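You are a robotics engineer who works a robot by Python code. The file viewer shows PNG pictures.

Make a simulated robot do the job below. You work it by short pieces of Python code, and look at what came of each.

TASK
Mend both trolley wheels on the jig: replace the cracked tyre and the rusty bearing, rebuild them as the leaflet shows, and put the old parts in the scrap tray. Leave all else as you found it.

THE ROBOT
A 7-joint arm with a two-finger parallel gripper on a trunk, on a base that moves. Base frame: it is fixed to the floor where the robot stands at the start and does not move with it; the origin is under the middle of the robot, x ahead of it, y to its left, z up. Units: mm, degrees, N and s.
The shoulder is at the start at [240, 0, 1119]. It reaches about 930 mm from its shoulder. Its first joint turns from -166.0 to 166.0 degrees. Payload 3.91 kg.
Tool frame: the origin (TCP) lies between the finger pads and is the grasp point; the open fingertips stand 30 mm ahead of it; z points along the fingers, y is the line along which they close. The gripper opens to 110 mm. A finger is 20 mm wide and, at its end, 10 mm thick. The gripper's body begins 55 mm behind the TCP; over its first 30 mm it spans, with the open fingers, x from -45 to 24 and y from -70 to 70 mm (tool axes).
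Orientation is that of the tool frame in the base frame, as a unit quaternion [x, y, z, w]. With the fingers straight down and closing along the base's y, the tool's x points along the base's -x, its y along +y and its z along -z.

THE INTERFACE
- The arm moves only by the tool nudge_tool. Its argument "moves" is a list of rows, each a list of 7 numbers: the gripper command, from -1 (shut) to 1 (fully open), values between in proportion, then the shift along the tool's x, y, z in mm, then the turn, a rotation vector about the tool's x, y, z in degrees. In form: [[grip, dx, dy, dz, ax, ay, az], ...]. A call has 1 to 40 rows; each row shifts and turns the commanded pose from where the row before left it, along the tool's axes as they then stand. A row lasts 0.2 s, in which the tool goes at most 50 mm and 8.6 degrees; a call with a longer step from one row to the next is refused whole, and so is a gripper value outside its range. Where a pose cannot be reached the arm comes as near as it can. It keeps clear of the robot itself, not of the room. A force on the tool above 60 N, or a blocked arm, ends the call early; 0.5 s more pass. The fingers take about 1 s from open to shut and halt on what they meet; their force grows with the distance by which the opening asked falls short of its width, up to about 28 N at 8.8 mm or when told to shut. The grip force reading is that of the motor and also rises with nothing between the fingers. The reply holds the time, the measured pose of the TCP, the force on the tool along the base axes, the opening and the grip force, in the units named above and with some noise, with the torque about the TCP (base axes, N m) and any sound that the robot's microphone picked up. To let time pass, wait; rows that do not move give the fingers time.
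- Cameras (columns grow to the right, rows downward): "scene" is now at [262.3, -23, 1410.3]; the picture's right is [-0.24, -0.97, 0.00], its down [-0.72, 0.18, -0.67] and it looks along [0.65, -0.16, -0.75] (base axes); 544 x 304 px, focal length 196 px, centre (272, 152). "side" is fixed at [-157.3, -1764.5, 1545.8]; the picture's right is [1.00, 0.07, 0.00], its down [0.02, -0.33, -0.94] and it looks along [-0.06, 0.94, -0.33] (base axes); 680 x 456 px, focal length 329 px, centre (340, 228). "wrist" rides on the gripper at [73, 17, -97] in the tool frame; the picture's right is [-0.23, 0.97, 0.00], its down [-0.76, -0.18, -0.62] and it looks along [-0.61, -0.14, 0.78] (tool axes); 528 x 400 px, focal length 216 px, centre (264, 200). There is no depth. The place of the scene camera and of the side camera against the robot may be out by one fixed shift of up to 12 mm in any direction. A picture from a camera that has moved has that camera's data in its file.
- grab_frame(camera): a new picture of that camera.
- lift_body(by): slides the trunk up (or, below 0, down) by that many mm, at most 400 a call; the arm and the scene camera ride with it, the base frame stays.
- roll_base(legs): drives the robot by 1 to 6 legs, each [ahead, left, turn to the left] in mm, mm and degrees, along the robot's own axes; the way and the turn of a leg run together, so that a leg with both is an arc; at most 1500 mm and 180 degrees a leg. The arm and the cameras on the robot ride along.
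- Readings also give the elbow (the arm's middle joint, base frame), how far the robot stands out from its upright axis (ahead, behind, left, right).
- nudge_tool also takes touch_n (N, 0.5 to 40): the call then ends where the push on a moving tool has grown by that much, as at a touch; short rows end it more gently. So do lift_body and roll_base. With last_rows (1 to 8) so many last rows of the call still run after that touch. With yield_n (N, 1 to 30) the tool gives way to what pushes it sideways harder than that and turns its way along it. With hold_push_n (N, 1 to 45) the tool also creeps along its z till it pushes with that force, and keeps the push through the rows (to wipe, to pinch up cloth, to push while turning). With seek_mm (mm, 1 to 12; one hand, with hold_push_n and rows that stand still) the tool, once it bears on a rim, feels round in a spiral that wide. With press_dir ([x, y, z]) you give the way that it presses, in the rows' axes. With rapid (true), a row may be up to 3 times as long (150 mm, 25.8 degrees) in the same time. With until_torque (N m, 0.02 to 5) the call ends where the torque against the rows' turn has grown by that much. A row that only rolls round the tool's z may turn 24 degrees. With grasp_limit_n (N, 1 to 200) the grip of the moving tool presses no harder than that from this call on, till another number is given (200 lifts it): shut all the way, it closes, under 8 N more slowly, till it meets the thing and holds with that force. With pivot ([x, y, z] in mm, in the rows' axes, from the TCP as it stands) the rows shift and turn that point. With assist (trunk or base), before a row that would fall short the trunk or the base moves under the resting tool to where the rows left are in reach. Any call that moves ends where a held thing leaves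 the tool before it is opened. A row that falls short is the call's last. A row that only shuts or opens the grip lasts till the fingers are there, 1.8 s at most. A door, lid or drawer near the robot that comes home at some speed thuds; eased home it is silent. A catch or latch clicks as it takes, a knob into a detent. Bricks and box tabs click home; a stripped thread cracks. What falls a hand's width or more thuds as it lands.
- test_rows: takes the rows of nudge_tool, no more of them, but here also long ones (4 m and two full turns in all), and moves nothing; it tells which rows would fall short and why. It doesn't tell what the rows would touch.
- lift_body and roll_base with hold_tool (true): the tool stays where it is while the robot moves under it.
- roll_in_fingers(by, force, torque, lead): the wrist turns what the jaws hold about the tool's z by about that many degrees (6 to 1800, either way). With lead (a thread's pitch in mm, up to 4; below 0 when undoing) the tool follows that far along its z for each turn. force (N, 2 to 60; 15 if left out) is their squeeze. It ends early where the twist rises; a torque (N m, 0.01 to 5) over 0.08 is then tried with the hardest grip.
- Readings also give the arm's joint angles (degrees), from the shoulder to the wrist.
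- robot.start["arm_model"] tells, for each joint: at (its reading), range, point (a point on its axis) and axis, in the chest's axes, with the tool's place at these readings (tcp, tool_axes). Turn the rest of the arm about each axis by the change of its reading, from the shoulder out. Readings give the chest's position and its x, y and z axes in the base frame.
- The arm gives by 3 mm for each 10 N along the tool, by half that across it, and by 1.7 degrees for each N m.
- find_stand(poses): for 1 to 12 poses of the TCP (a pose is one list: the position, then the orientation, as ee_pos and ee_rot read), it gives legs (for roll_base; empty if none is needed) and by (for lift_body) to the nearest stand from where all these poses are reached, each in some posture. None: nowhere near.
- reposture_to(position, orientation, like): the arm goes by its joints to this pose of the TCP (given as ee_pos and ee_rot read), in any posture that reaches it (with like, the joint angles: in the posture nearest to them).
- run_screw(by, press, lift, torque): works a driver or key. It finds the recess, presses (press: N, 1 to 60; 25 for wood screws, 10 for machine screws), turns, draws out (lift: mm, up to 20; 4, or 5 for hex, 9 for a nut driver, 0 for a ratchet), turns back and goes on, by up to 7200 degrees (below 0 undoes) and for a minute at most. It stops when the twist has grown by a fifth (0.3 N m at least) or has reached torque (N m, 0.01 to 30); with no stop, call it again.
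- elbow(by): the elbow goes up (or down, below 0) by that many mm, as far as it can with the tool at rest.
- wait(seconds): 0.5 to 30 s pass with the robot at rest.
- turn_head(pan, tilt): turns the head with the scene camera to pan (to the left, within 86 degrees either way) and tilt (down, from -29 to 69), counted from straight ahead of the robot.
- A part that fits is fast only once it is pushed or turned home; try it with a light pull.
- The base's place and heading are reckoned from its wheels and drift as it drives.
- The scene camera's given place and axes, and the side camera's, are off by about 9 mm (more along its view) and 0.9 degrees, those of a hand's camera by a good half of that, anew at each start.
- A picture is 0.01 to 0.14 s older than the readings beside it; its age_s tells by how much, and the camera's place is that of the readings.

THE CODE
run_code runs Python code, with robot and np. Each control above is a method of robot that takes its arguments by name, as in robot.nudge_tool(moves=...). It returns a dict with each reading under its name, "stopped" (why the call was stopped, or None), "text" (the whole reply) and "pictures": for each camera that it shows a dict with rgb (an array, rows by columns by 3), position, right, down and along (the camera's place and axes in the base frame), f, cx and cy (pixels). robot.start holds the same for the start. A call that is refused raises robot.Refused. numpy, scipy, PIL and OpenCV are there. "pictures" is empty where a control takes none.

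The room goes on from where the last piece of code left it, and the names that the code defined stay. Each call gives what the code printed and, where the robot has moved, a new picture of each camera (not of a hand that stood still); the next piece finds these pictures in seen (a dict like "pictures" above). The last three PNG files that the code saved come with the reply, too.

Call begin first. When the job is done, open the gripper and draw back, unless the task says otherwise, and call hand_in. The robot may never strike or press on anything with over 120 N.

Request:
begin()

```text
The code runs in /workdir/runs/start0.
t: 0.0
ee_pos: [492.9, 171.1, 1124.9]
ee_rot: [0.0, 1.0, -0.001, -0.001]
contact_force: [0.3, -0.6, -1.2]
ft_torque: [0.01, 0.02, 0.01]
finger_gap: 110.1
grip_force: 0.0
joint angles: [-97.6, 96.2, 54.7, 129.5, 61.0, 112.0, 140.3]
elbow: [219.0, 355.5, 1176.7]
trunk travel left (down, up): [-634.0, 48.0]
robot x, y, heading: [-0.6, 1.9, 0.1]
stands out: [544.0, 340.0, 429.0, 340.0]
chest position: [140.6, 0.2, 1120.5]
chest axes: [[1.0, 0.0, 0.0], [0.0, 1.0, 0.0], [0.0, 0.0, 1.0]]
head pan, tilt: [-14.0, 48.2]
at 0 s; pictures: scene, wrist, side
```

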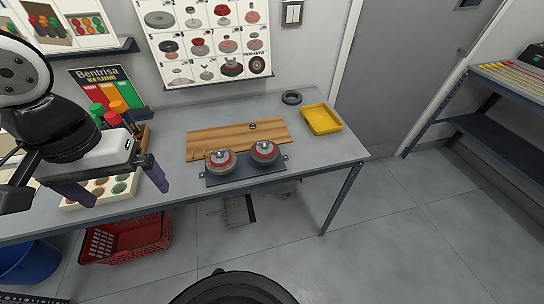

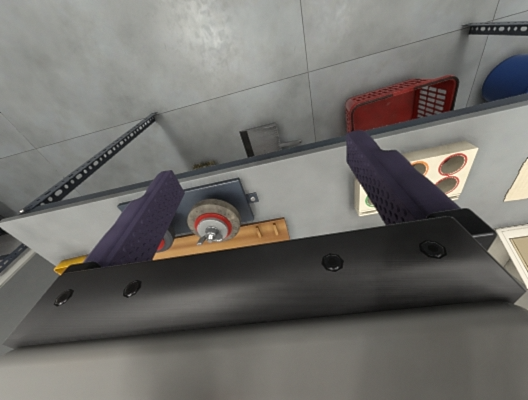

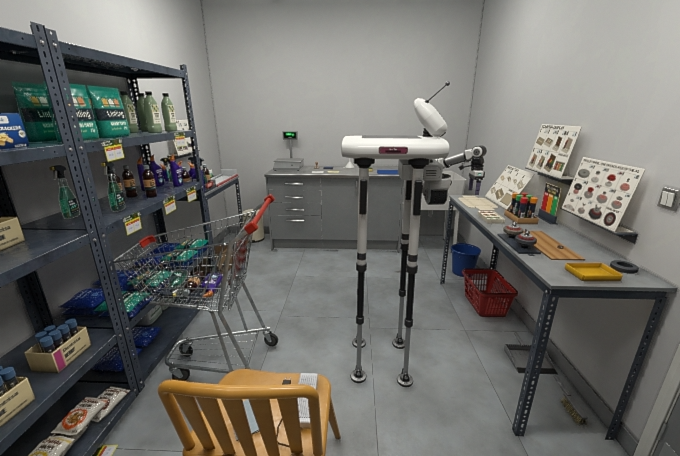

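```python
from PIL import Image
import cv2, json
print({k:(v if k!='pictures' else None) for k,v in robot.start.items()})
def up(rgb, box=None, s=3, name='a.png'):
    im=Image.fromarray(np.asarray(rgb).astype(np.uint8))
    if box: im=im.crop(box)
    im=im.resize((int(im.width*s),int(im.height*s)),Image.LANCZOS); im.save(name)
p=robot.start['pictures']
for k in p: print(k,{a:b for a,b in p[k].items() if a!='rgb'})
up(p['scene']['rgb'],(130,0,370,210),5,'a.png')
up(p['side']['rgb'],(440,110,680,310),5,'b.png')
```

```text
{'stopped': None, 'text': 't: 0.0\nee_pos: [492.9, 171.1, 1124.9]\nee_rot: [0.0, 1.0, -0.001, -0.001]\ncontact_force: [0.3, -0.6, -1.2]\nft_torque: [0.01, 0.02, 0.01]\nfinger_gap: 110.1\ngrip_force: 0.0\njoint angles: [-97.6, 96.2, 54.7, 129.5, 61.0, 112.0, 140.3]\nelbow: [219.0, 355.5, 1176.7]\ntrunk travel left (down, up): [-634.0, 48.0]\nrobot x, y, heading: [-0.6, 1.9, 0.1]\nstands out: [544.0, 340.0, 429.0, 340.0]\nchest position: [140.6, 0.2, 1120.5]\nchest axes: [[1.0, 0.0, 0.0], [0.0, 1.0, 0.0], [0.0, 0.0, 1.0]]\nhead pan, tilt: [-14.0, 48.2]', 't': 0.0, 'ee_pos': [492.9, 171.1, 1124.9], 'ee_rot': [0.0, 1.0, -0.001, -0.001], 'contact_force': [0.3, -0.6, -1.2], 'ft_torque': [0.01, 0.02, 0.01], 'finger_gap': 110.1, 'grip_force': 0.0, 'joint angles': [-97.6, 96.2, 54.7, 129.5, 61.0, 112.0, 140.3], 'elbow': [219.0, 355.5, 1176.7], 'trunk travel left (down, up)': [-634.0, 48.0], 'robot x, y, heading': [-0.6, 1.9, 0.1], 'stands out': [544.0, 340.0, 429.0, 340.0], 'chest position': [140.6, 0.2, 1120.5], 'chest axes': [[1.0, 0.0, 0.0], [0.0, 1.0, 0.0], [0.0, 0.0, 1.0]], 'head pan, tilt': [-14.0, 48.2], 'pictures': None, 'arm_model': {'at': [-97.6, 96.21, 54.67, 129.54, 61.0, 112.0, 140.33], 'range': [[-164.0, 164.0], [-66.0, 124.0], [-147.0, 147.0], [2.0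, 147.0], [-164.0, 164.0], [-115.0, 115.0], [-172.0, 172.0]], 'point': [[100.0, 0.0, 100.0], [100.0, 0.0, 0.0], [85.8, 106.4, 11.7], [81.5, 356.4, 59.2], [178.5, 316.0, 118.2], [353.2, 171.1, 209.9], [353.2, 171.1, 139.9]], 'axis': [[0.0, 0.0, -1.0], [0.9912, 0.1323, 0.0], [-0.1315, 0.9854, 0.1082], [0.5616, 0.164, -0.811], [0.7137, -0.5919, 0.3745], [0.6384, 0.7697, -0.0001], [0.0, 0.0, -1.0]], 'slides': [False, False, False, False, False, False, False], 'tcp': [353.2, 171.1, 4.9], 'tool_axes': [[-1.0, 0.0, 0.0], [0.0, 1.0, 0.0], [0.0, 0.0, -1.0]]}}
scene {'position': array([ 262.3,  -23. , 1410.3]), 'right': array([-0.242 , -0.9703,  0.    ]), 'down': array([-0.7232,  0.1804, -0.6666]), 'along': array([ 0.6468, -0.1613, -0.7454]), 'f': 195.9, 'cx': 272.0, 'cy': 152.0, 'age_s': 0.074}
wrist {'position': array([ 419.7,  189.1, 1221.2]), 'right': array([2.257e-01, 9.743e-01, 1.000e-04]), 'down': array([ 0.7605, -0.1762,  0.625 ]), 'along': array([ 0.6089, -0.141 , -0.7807]), 'f': 215.8, 'cx': 264.0, 'cy': 200.0, 'age_s': 0.078}
side {'position': array([ -157.3, -1764.5,  1545.8]), 'right': array([0.9978, 0.066 , 0.    ]), 'down': array([ 0.0217, -0.3287, -0.9442]), 'along': array([-0.0623,  0.9421, -0.3294]), 'f': 329.2, 'cx': 340.0, 'cy': 228.0, 'age_s': 0.09}
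at 0 s; pictures: a.png, b.png
```

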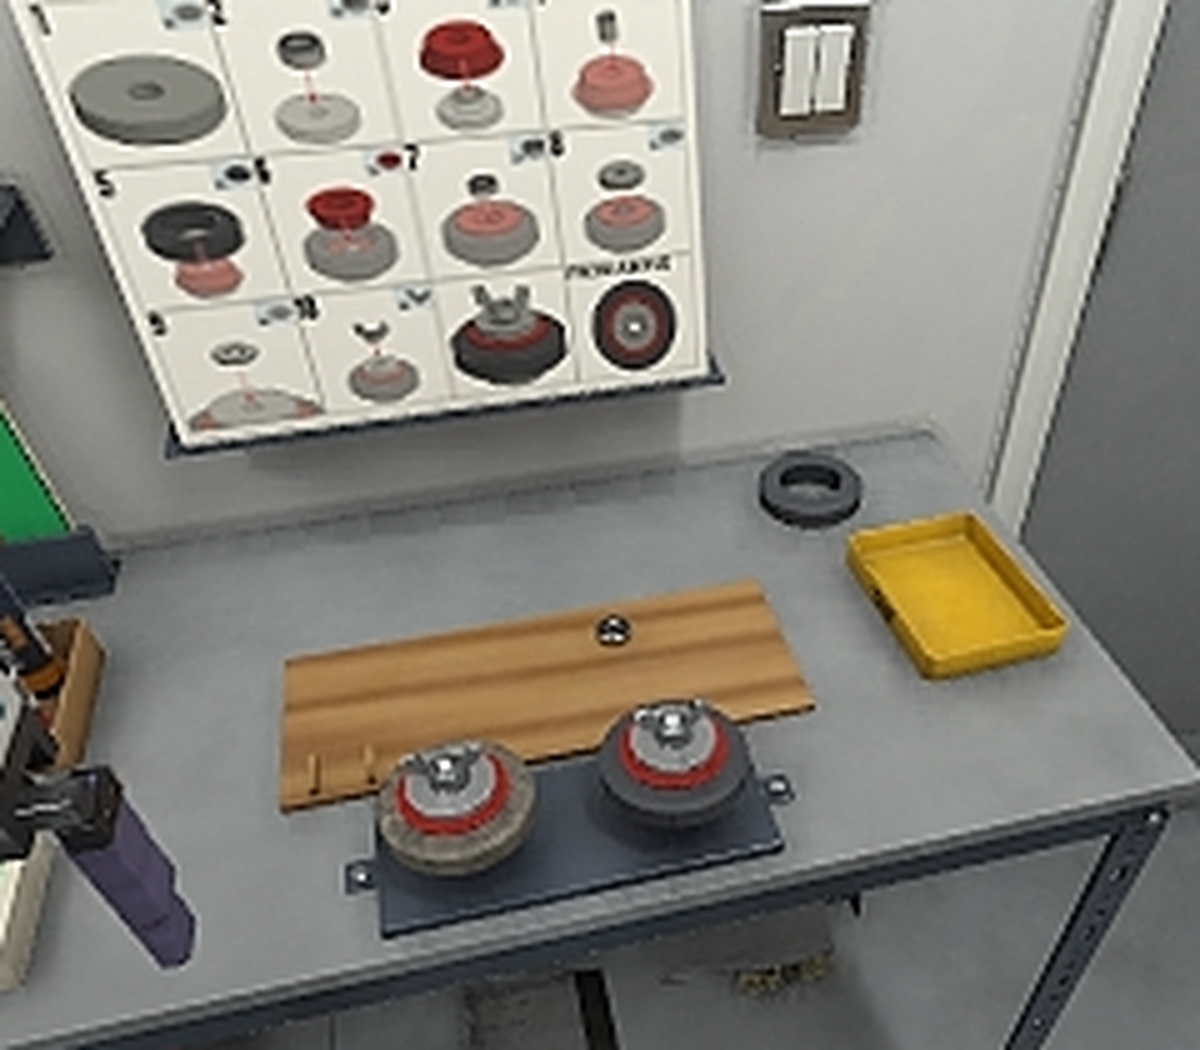

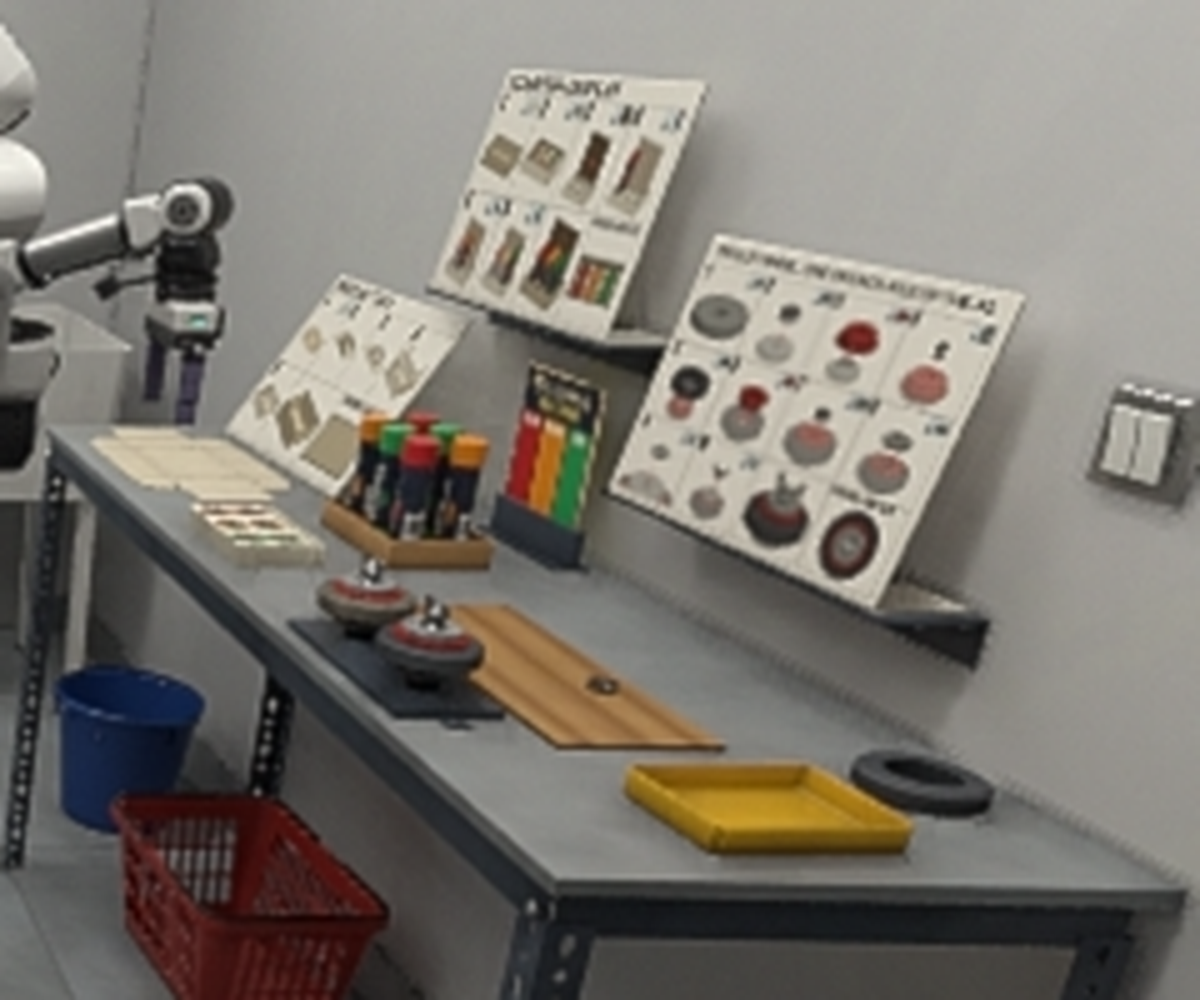

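```python
from scipy.spatial.transform import Rotation as Rot
def ray(c,u,v):
    d=np.array(c['along'])+np.array(c['right'])*(u-c['cx'])/c['f']+np.array(c['down'])*(v-c['cy'])/c['f']
    return np.array(c['position'],float), d/np.linalg.norm(d)
def tri(obs):
    A=np.zeros((3,3));b=np.zeros(3)
    for c,u,v in obs:
        o,d=ray(c,u,v);M=np.eye(3)-np.outer(d,d);A+=M;b+=M@o
    x=np.linalg.solve(A,b)
    return x,[round(float(np.linalg.norm(np.cross(x-ray(c,u,v)[0],ray(c,u,v)[1]))),1) for c,u,v in obs]
def onz(c,u,v,z):
    o,d=ray(c,u,v);return o+d*(z-o[2])/d[2]
def proj(c,P):
    q=np.array(P,float)-np.array(c['position']);z=q@np.array(c['along'])
    return np.array([c['cx']+c['f']*(q@np.array(c['right']))/z,c['cy']+c['f']*(q@np.array(c['down']))/z])
S=p['scene'];D=p['side']
def sa(x,y):return (S,130+x/5,y/5)
def sb(x,y):return (D,440+x/5,110+y/5)
for n,a,b in [('nutL',(449,765),(372,565)),('nutR',(672,718),(432,605)),('bearing',(613,630),(603,685)),('tyre',(810,480),(922,770)),('table corner',(1199,775),(553,882)),('leaf BR',(705,375),(875,607)),('leaf BL',(185,447),(608,490)),('board FR',(815,708),(558,746)),('board BR',(757,582),(722,746)),('tray',(928,660),(710,828))]:
    print(n,tri([sa(*a),sb(*b)]))
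```

```text
nutL (array([691.79840479,  35.17488425, 964.59289373]), [6.1, 6.1])
nutR (array([ 693.23078729, -105.32548674,  968.12598676]), [5.1, 5.1])
bearing (array([887.64082788, -95.82648526, 880.3692078 ]), [4.5, 4.5])
tyre (array([1045.27225714, -317.04775586,  891.79922432]), [4.7, 4.7])
table corner (array([ 638.47833645, -491.21163929,  861.51134662]), [1.8, 1.8])
leaf BR (array([1044.07680797, -213.19786467, 1011.39731835]), [5.7, 5.7])
leaf BL (array([1030.67434427,  205.74794179, 1009.39912531]), [4.5, 4.5])
board FR (array([ 771.24356828, -234.29239897,  869.99374529]), [5.4, 5.4])
board BR (array([ 927.05072056, -231.27928172,  873.89939008]), [3.8, 3.8])
tray (array([ 837.11445735, -360.6354925 ,  843.89981571]), [12.4, 12.4])
at 0 s; pictures: none, as the robot has not moved
```

```python
st={'r':robot.start,'grip':1.0}
def upd(r):
    st['r']=r; return r
def cur():
    r=st['r']; return np.array(r['ee_pos'],float),Rot.from_quat(r['ee_rot'])
RD=Rot.from_quat([0,1,0,0])
def Rz(a): return Rot.from_euler('z',a,degrees=True)
def Ry(a): return Rot.from_euler('y',a,degrees=True)
def Rx(a): return Rot.from_euler('x',a,degrees=True)
def rows_between(p0,R0,p1,R1,g,step=40,astep=7.5):
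    p1=np.array(p1,float)
    rv=(R0.inv()*R1).as_rotvec(degrees=True)
    n=int(max(1,np.ceil(np.linalg.norm(p1-p0)/step),np.ceil(np.linalg.norm(rv)/astep)))
    rows=[];R=R0
    for i in range(n):
        d=R.inv().apply((p1-p0)/n)
        rows.append([g,*map(float,d),*map(float,rv/n)])
        R=R*Rot.from_rotvec(rv/n,degrees=True)
    return rows
def brief(r):
    P,R=np.array(r['ee_pos']),Rot.from_quat(r['ee_rot'])
    e=(R*RD.inv()).as_euler('xyz',degrees=True)
    print('t',r['t'],'pos',P,'rpy',e.round(1),'F',r['contact_force'],'T',r['ft_torque'],'gap',r['finger_gap'],'gf',r['grip_force'],'stop',r['stopped'], *[l for l in r['text'].split('\n') if 'sound' in l.lower() or 'heard' in l.lower()])
def goto(p1,R1=None,g=None,step=40,astep=7.5,quiet=False,**kw):
    p0,R0=cur()
    if R1 is None:R1=R0
    if g is None:g=st['grip']
    st['grip']=g
    rows=rows_between(p0,R0,p1,R1,g,step,astep)
    for i in range(0,len(rows),40):
        r=upd(robot.nudge_tool(moves=rows[i:i+40],**kw))
        if r['stopped']:break
    if not quiet:brief(r)
    return r
def test(p1,R1):
    p0,R0=cur()
    print(robot.test_rows(moves=rows_between(p0,R0,p1,R1,st['grip']))['text'])
R1=Ry(-50)*RD
print(R1.apply([0,0,1]))
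test([850,0,1250],R1)
```

```text
[ 0.76604444  0.         -0.64278761]
every row is in reach
at 0 s; pictures: scene, wrist, side
```

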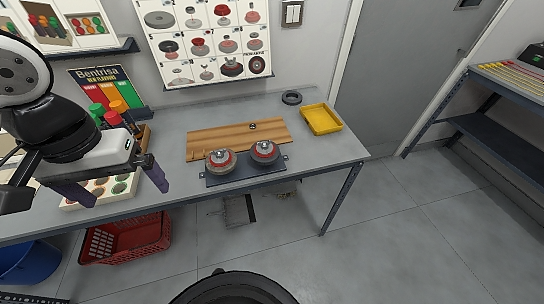

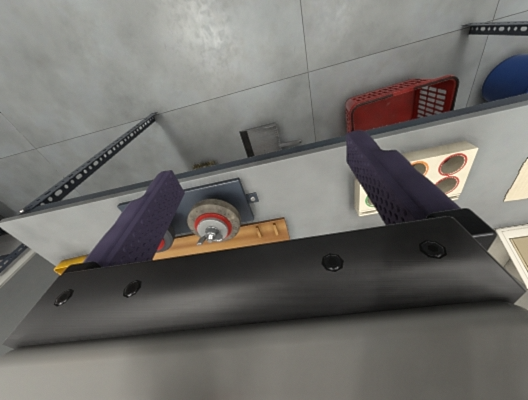

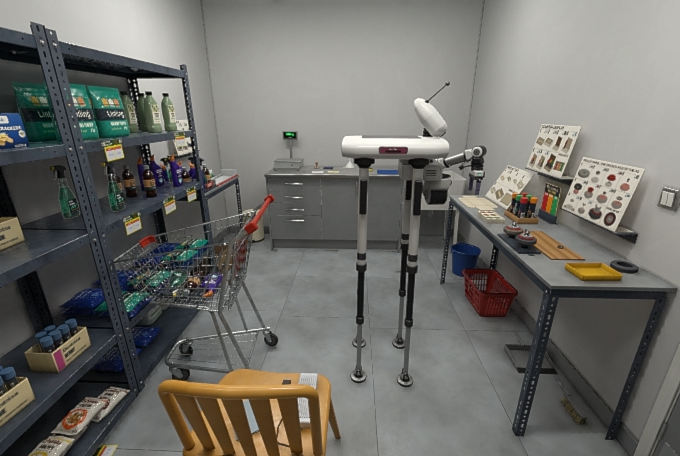

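```python
goto([700,80,1250],Ry(-30)*RD)
goto([920,0,1270],Ry(-50)*RD)
def W():
    return robot.grab_frame(camera='wrist')['pictures']['wrist']
def wshow(c,box=None,s=2.5,name='a.png'):
    im=Image.fromarray(np.asarray(c['rgb']).astype(np.uint8))
    if box: im=im.crop(box)
    im=im.resize((int(im.width*s),int(im.height*s)),Image.LANCZOS).rotate(180); im.save(name)
w=W();wshow(w,(0,0,528,280),3)
```

```text
t 2.0 pos [ 700.4   78.7 1250.1] rpy [  0.2 -30.1   0.1] F [0.9, 1.2, 0.5] T [-0.01, 0.03, 0.0] gap 110.1 gf 0.2 stop None
t 3.7 pos [9.1880e+02 8.0000e-01 1.2683e+03] rpy [ -0.1 -49.5   0.2] F [-0.7, 0.4, 0.8] T [-0.01, 0.02, -0.01] gap 110.1 gf 0.0 stop None
at 4 s; pictures: scene, wrist, side, a.png
```

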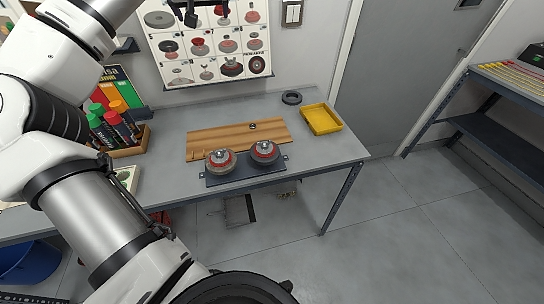

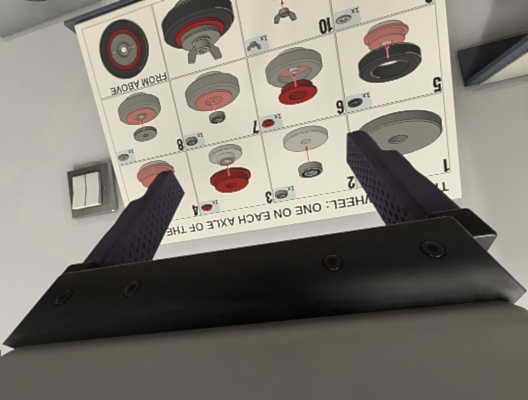

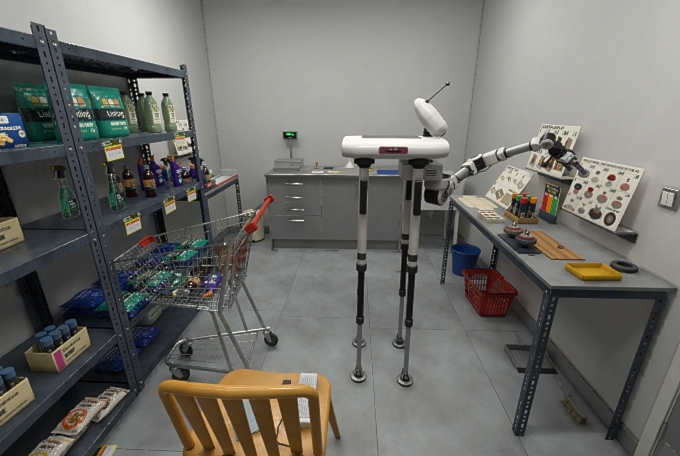

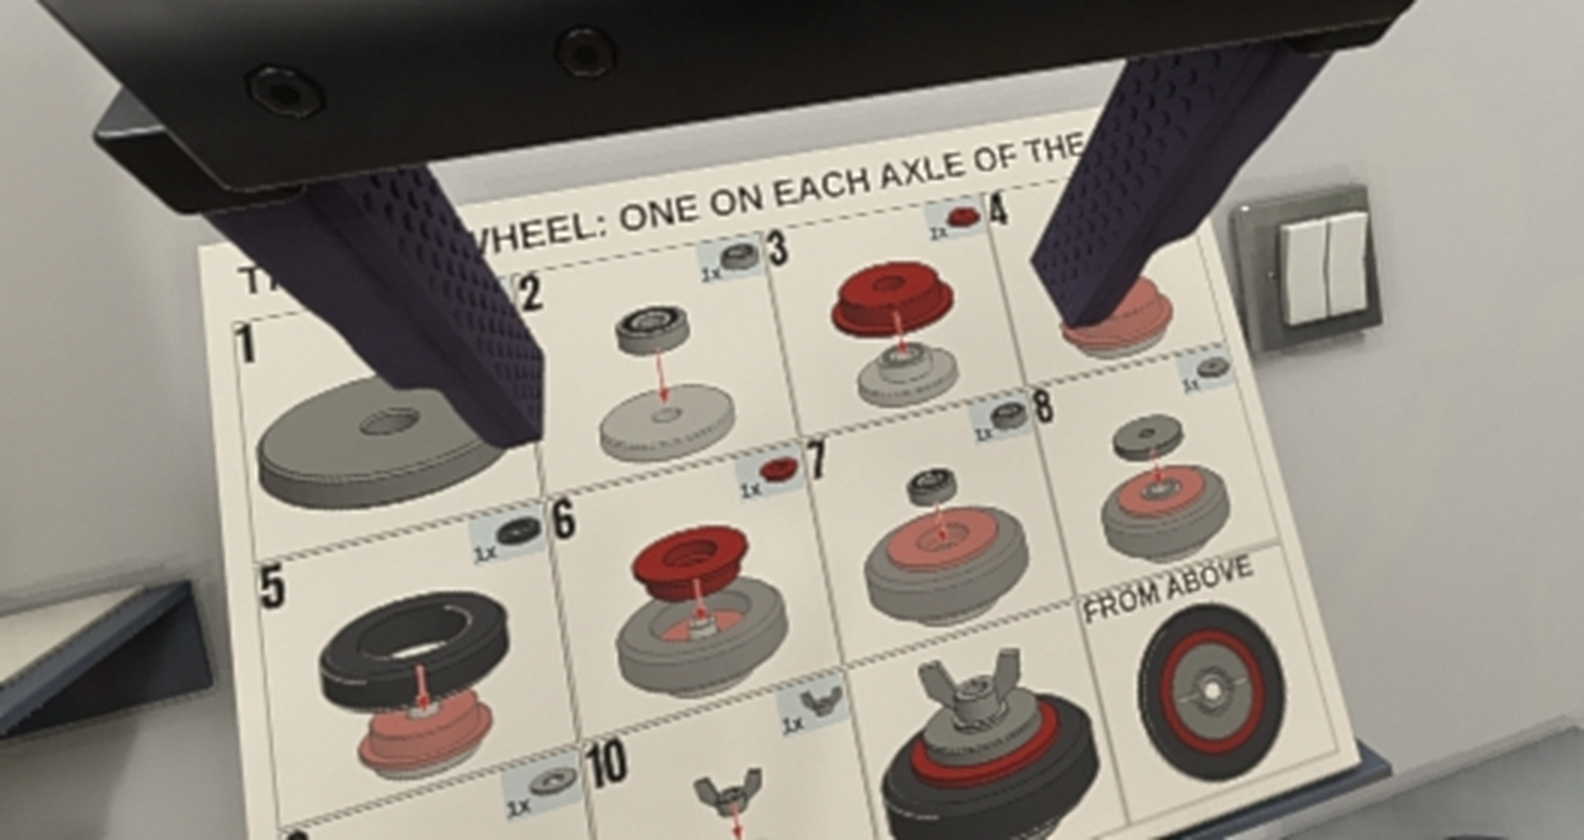

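```python
goto([920,-20,1190],Ry(-45)*RD)
w=W();wshow(w,(0,0,528,280),3,'a.png')
goto([930,-110,1290],Ry(-55)*RD)
w=W();wshow(w,(0,0,528,280),3,'b.png')
goto([930,110,1290],Ry(-55)*RD)
w=W();wshow(w,(0,0,528,280),3,'c.png')
```

```text
t 4.7 pos [ 920.7  -20.6 1190.4] rpy [ -0.2 -45.8   0.1] F [0.4, -0.6, -0.7] T [0.0, 0.02, 0.0] gap 110.1 gf 0.1 stop None
t 5.9 pos [ 932.5 -109.8 1290.5] rpy [  0.3 -54.4  -0.3] F [-1.2, 0.9, -0.7] T [0.02, 0.03, -0.01] gap 110.1 gf 0.1 stop None
t 7.5 pos [ 929.1  110.7 1290.4] rpy [ -0.4 -55.4   0.2] F [0.0, -0.8, -0.3] T [0.02, 0.01, -0.04] gap 110.1 gf 0.1 stop None
at 7 s; pictures: scene, wrist, side, a.png, b.png, c.png
```

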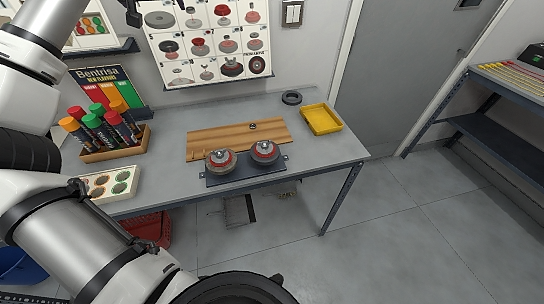

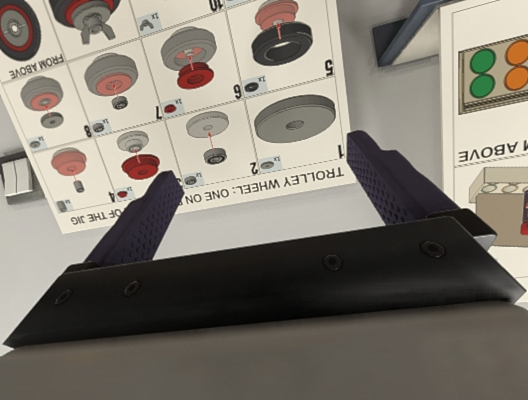

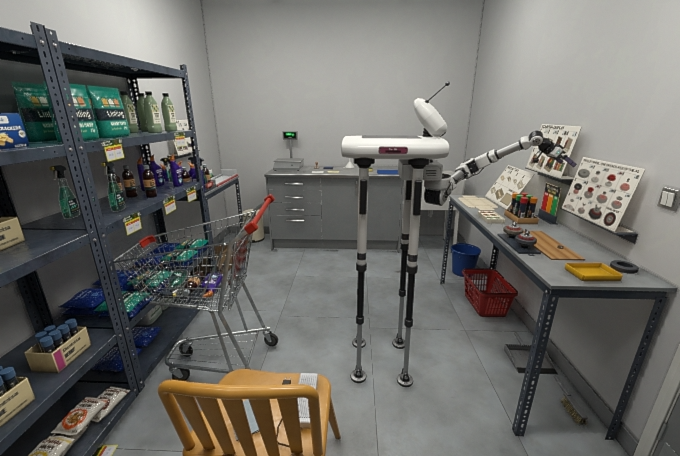

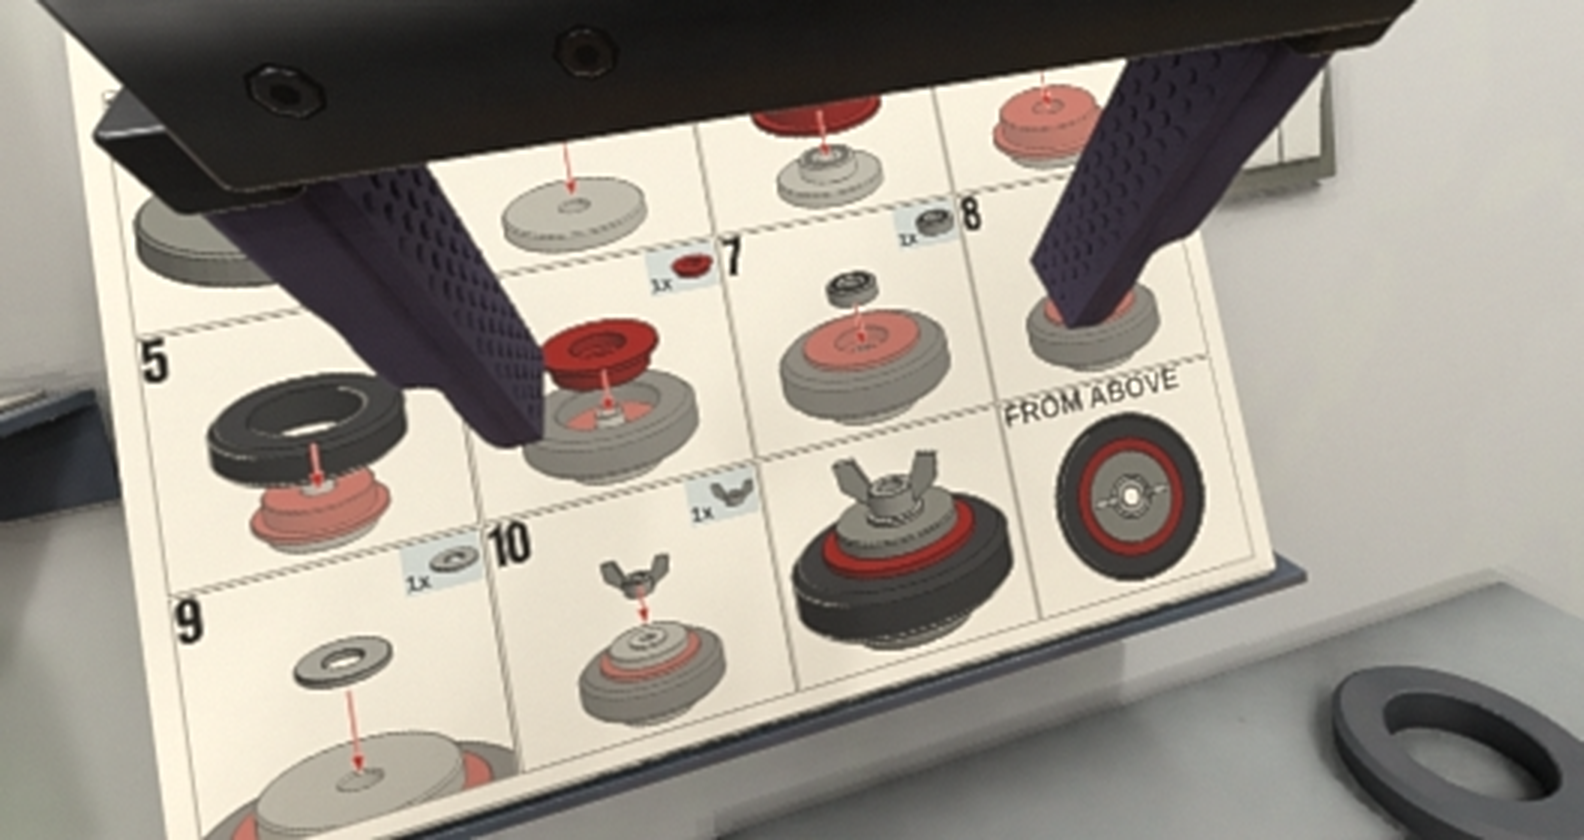

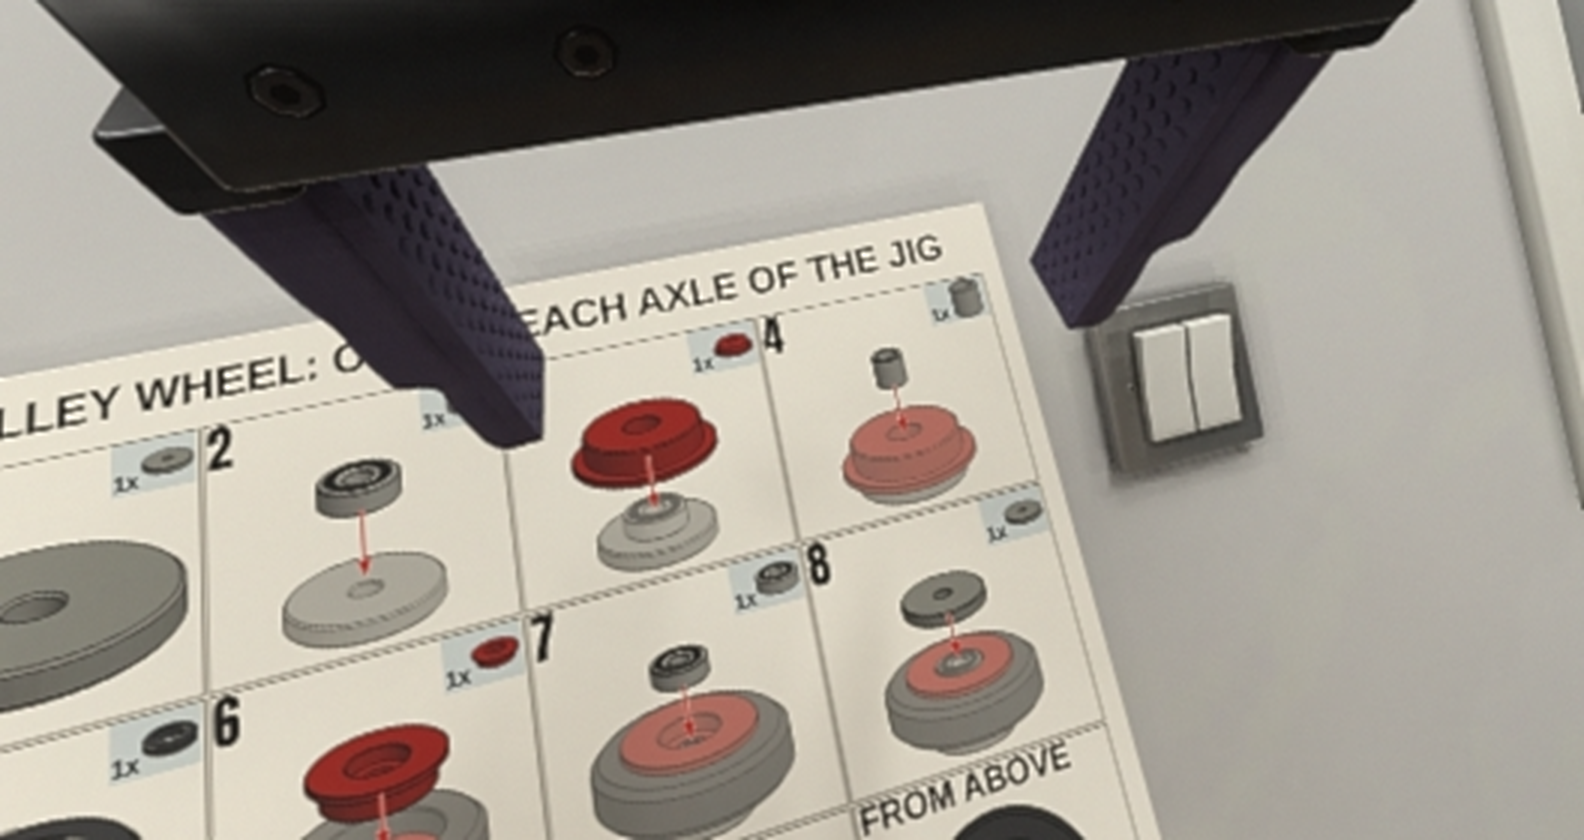

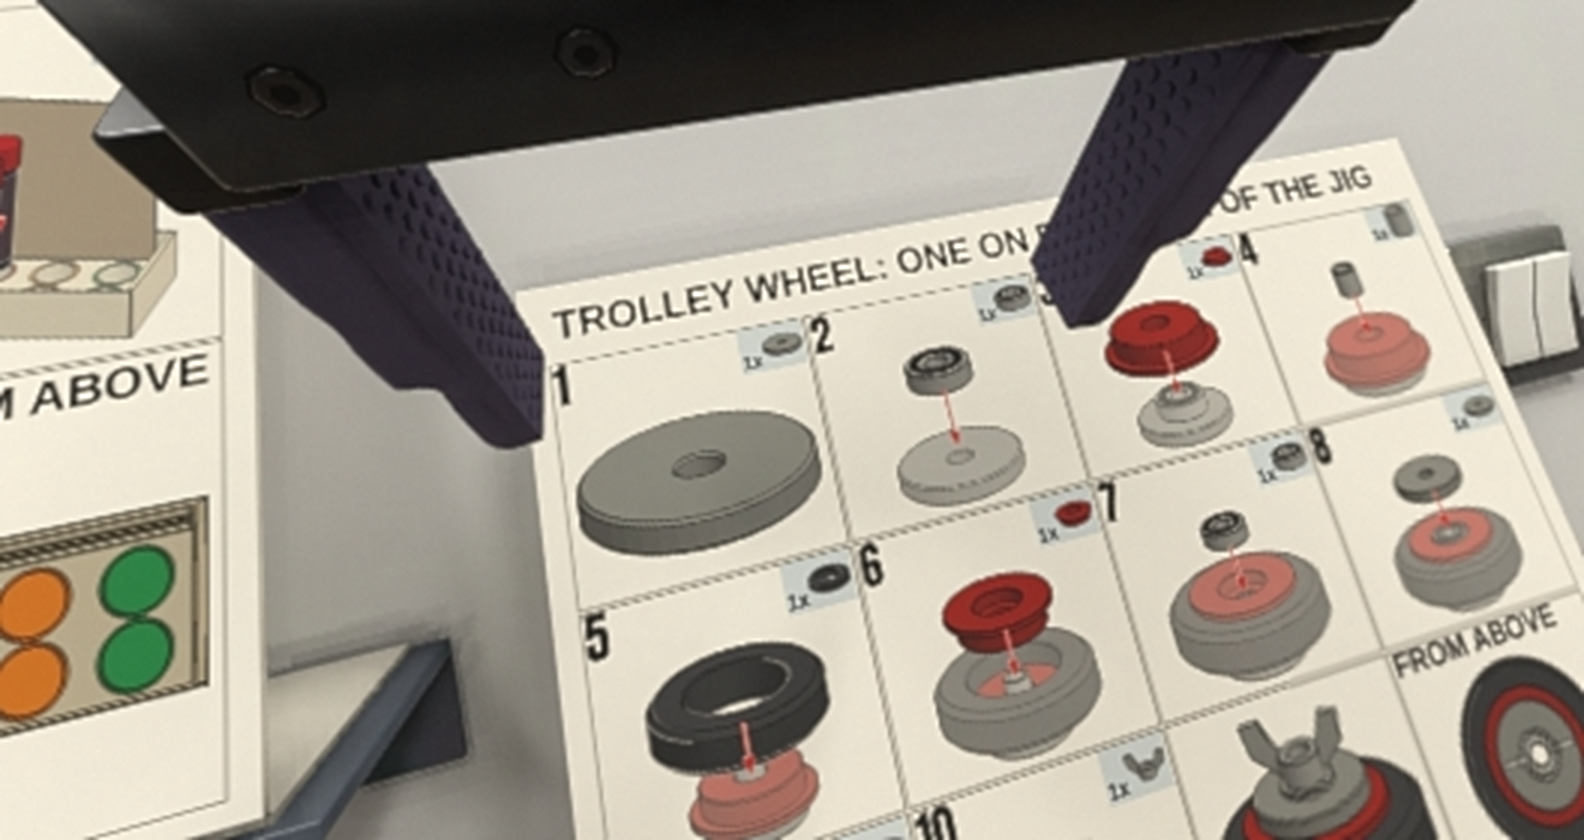

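```python
goto([800,35,1150],Ry(-10)*RD)
goto([720,35,1040],RD)
wL=W();wshow(wL,(0,0,528,280),3,'a.png')
goto([720,-105,1040],RD)
wR=W();wshow(wR,(0,0,528,280),3,'b.png')
goto([880,-40,1080],RD)
wB=W();wshow(wB,(0,0,528,280),3,'c.png')
```

```text
t 9.4 pos [ 798.1   35.5 1148.7] rpy [  0. -10.   0.] F [0.6, 0.2, 0.7] T [0.01, -0.03, -0.01] gap 110.1 gf 0.0 stop None
t 10.6 pos [ 720.    35.5 1040.9] rpy [-0.1  0.   0. ] F [0.1, 0.3, -0.2] T [-0.01, 0.02, -0.05] gap 110.1 gf 0.0 stop None
t 11.8 pos [ 721.  -107.3 1041.4] rpy [0.3 0.1 0. ] F [0.5, 0.1, -0.2] T [-0.01, -0.01, -0.01] gap 110.1 gf 0.1 stop None
t 13.8 pos [ 880.1  -40.3 1078. ] rpy [-0.2  0.1 -0.1] F [0.5, 0.2, -0.4] T [-0.03, -0.02, -0.04] gap 110.1 gf 0.0 stop None
at 14 s; pictures: scene, wrist, side, a.png, b.png, c.png
```

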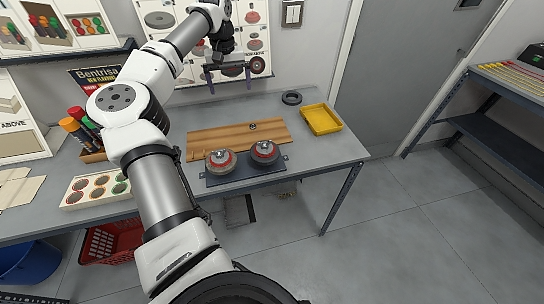

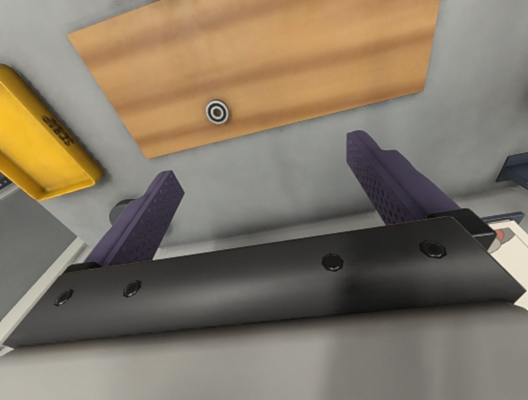

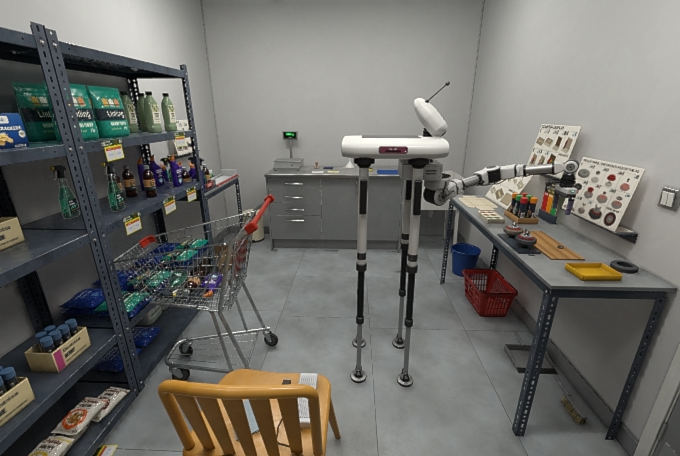

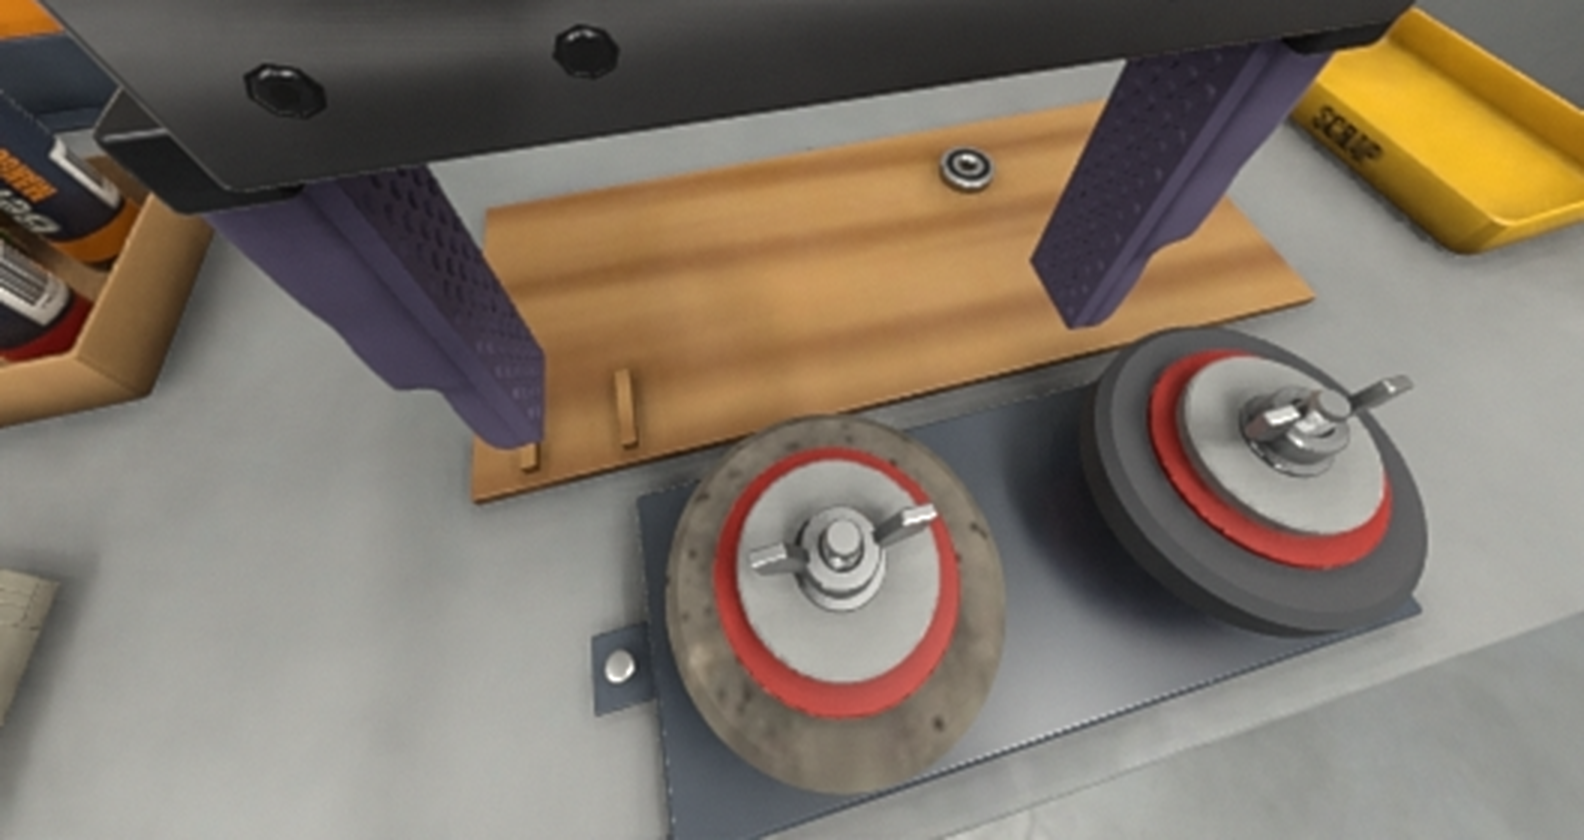

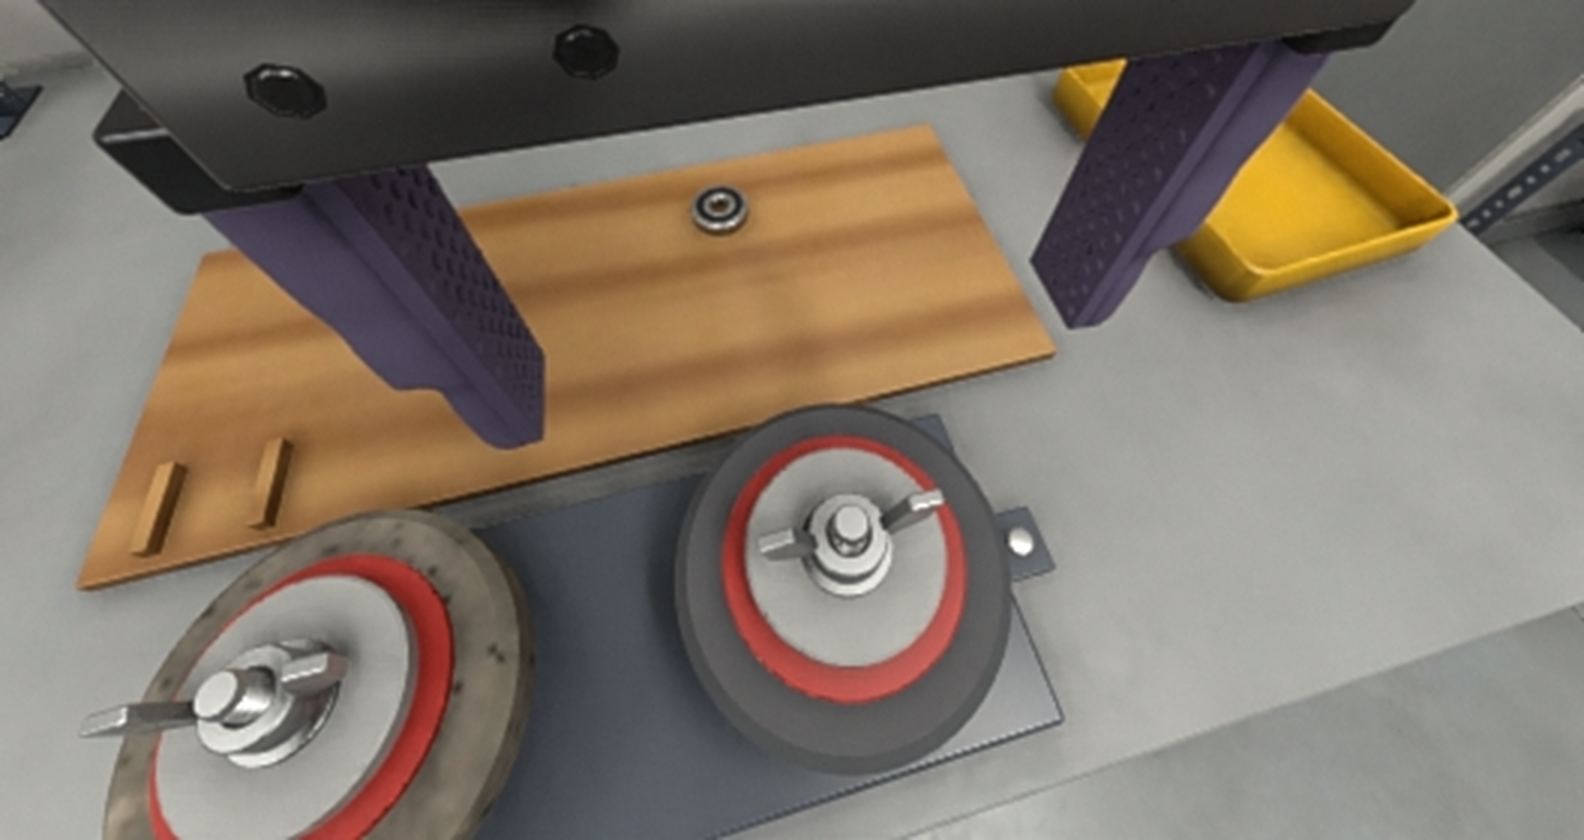

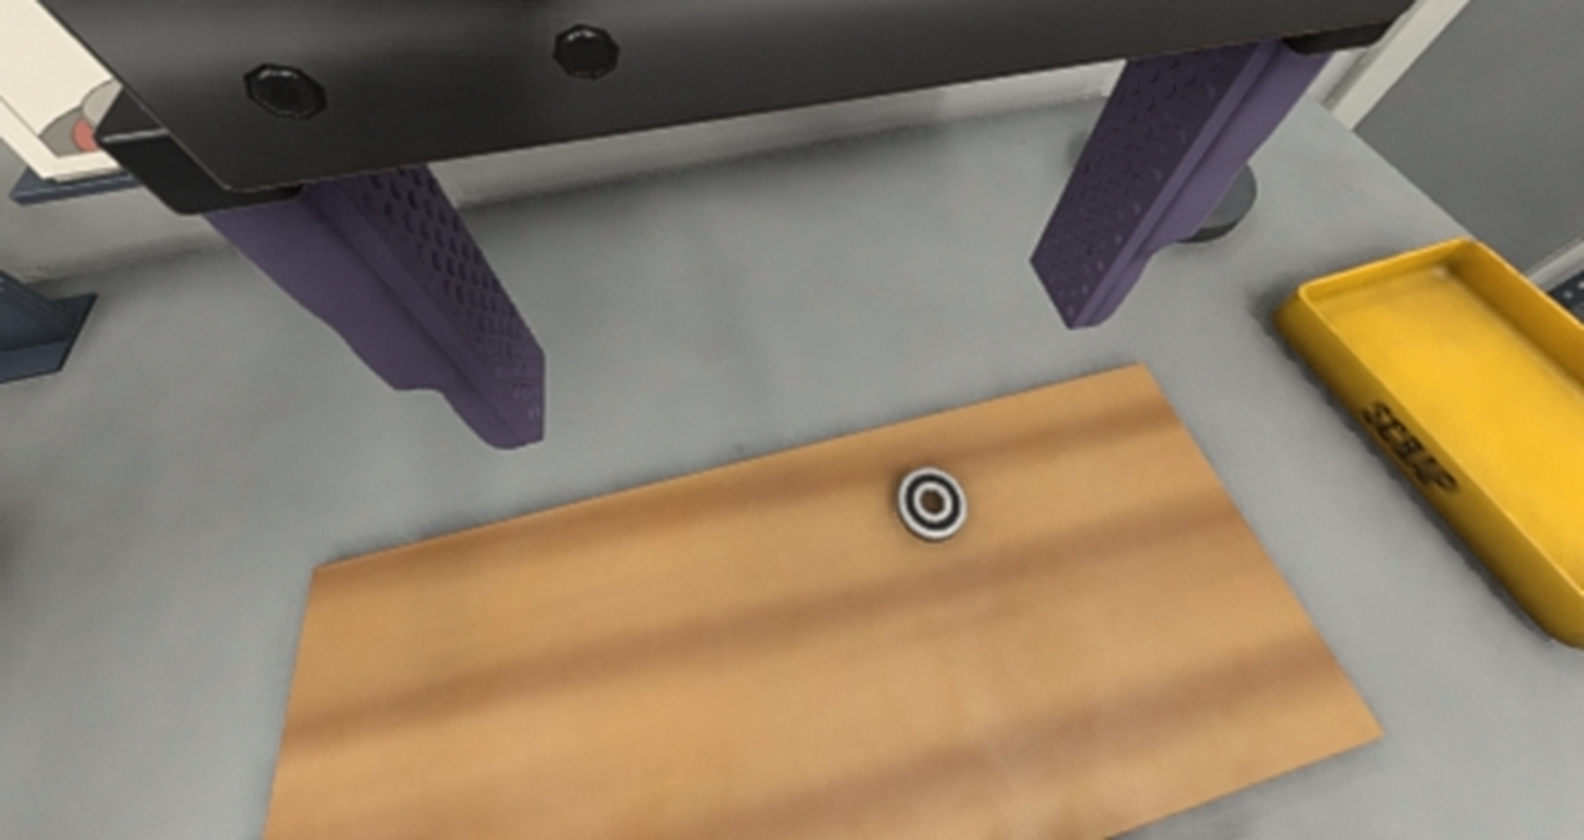

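```python
def wo(c,X,Y): return (c,528-X/3,280-Y/3)
for n,o in [('axL',[wo(wL,842,537),wo(wR,217,692)]),('axR',[wo(wL,1331,403),wo(wR,851,520)]),
 ('wingL1',[wo(wL,768,555),wo(wR,103,720)]),('wingL2',[wo(wL,917,515),wo(wR,308,666)]),
 ('wingR1',[wo(wL,1280,415),wo(wR,778,541)]),('wingR2',[wo(wL,1395,385),wo(wR,927,500)]),
 ('bearing',[wo(wL,967,164),wo(wR,719,205),wo(wB,932,502)]),('boardFR',[wo(wL,1314,296),wo(wR,1055,352),wo(wB,1383,736)]),
 ('boardBL',[wo(wL,487,210),wo(wR,204,257),wo(wB,315,568)]),('boardFL',[wo(wL,472,499),wo(wR,78,586)]),('boardBR',[wo(wR,930,124),wo(wB,1142,363)]),
 ('rest2 near',[wo(wL,629,443),wo(wR,257,524)]),('rest2 far',[wo(wL,623,370),wo(wR,278,439)]),('rest1 near',[wo(wL,529,467),wo(wR,140,552)]),('jigFR',[wo(wL,1421,611),wo(wR,1063,720)])]:
    x,e=tri(o);print(n,x.round(1),e)
for i in range(6):
    r=robot.grab_frame(camera='wrist');c=r['pictures']['wrist']
    print(r.get('ee_pos'),r.get('ee_rot'),c['position'],c['along'],c['right'])
print(r['text'])
```

```text
axL [686.1  29.8 963.9] [0.9, 0.9]
axR [ 689.2 -115.6  963.1] [1.0, 1.0]
wingL1 [685.3  48.7 968. ] [0.9, 0.9]
wingL2 [686.3  10.3 965.8] [0.9, 0.9]
wingR1 [688.2 -96.4 966. ] [0.6, 0.6]
wingR2 [ 689.1 -135.6  965. ] [0.9, 0.9]
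bearing [ 878.2 -103.   878.3] [0.7, 1.4, 1.0]
boardFR [ 761.8 -240.4  868.2] [0.6, 1.6, 1.1]
boardBL [915.2 163.  866.9] [0.8, 0.3, 0.6]
boardFL [755.8 159.5 866.2] [0.8, 0.8]
boardBR [ 921.6 -238.3  870. ] [1.8, 1.8]
rest2 near [761.4  94.6 873.9] [0.8, 0.8]
rest2 far [795.4  94.6 874.7] [0.9, 0.9]
rest1 near [760.6 134.9 873.7] [0.7, 0.7]
jigFR [ 635.6 -180.   868.1] [0.9, 0.9]
None None [ 807.2  -21.  1173.7] [ 0.6054 -0.1449 -0.7826] [ 0.2293  0.9733 -0.0029]
None None [ 807.2  -21.  1173.7] [ 0.6054 -0.1449 -0.7826] [ 0.2293  0.9733 -0.0029]
None None [ 807.2  -21.  1173.7] [ 0.6054 -0.1449 -0.7826] [ 0.2293  0.9733 -0.0029]
None None [ 807.2  -21.  1173.7] [ 0.6054 -0.1449 -0.7826] [ 0.2293  0.9733 -0.0029]
None None [ 807.2  -21.  1173.7] [ 0.6054 -0.1449 -0.7826] [ 0.2293  0.9733 -0.0029]
None None [ 807.2  -21.  1173.7] [ 0.6054 -0.1449 -0.7826] [ 0.2293  0.9733 -0.0029]
taken
at 14 s; pictures: none, as the robot has not moved
```

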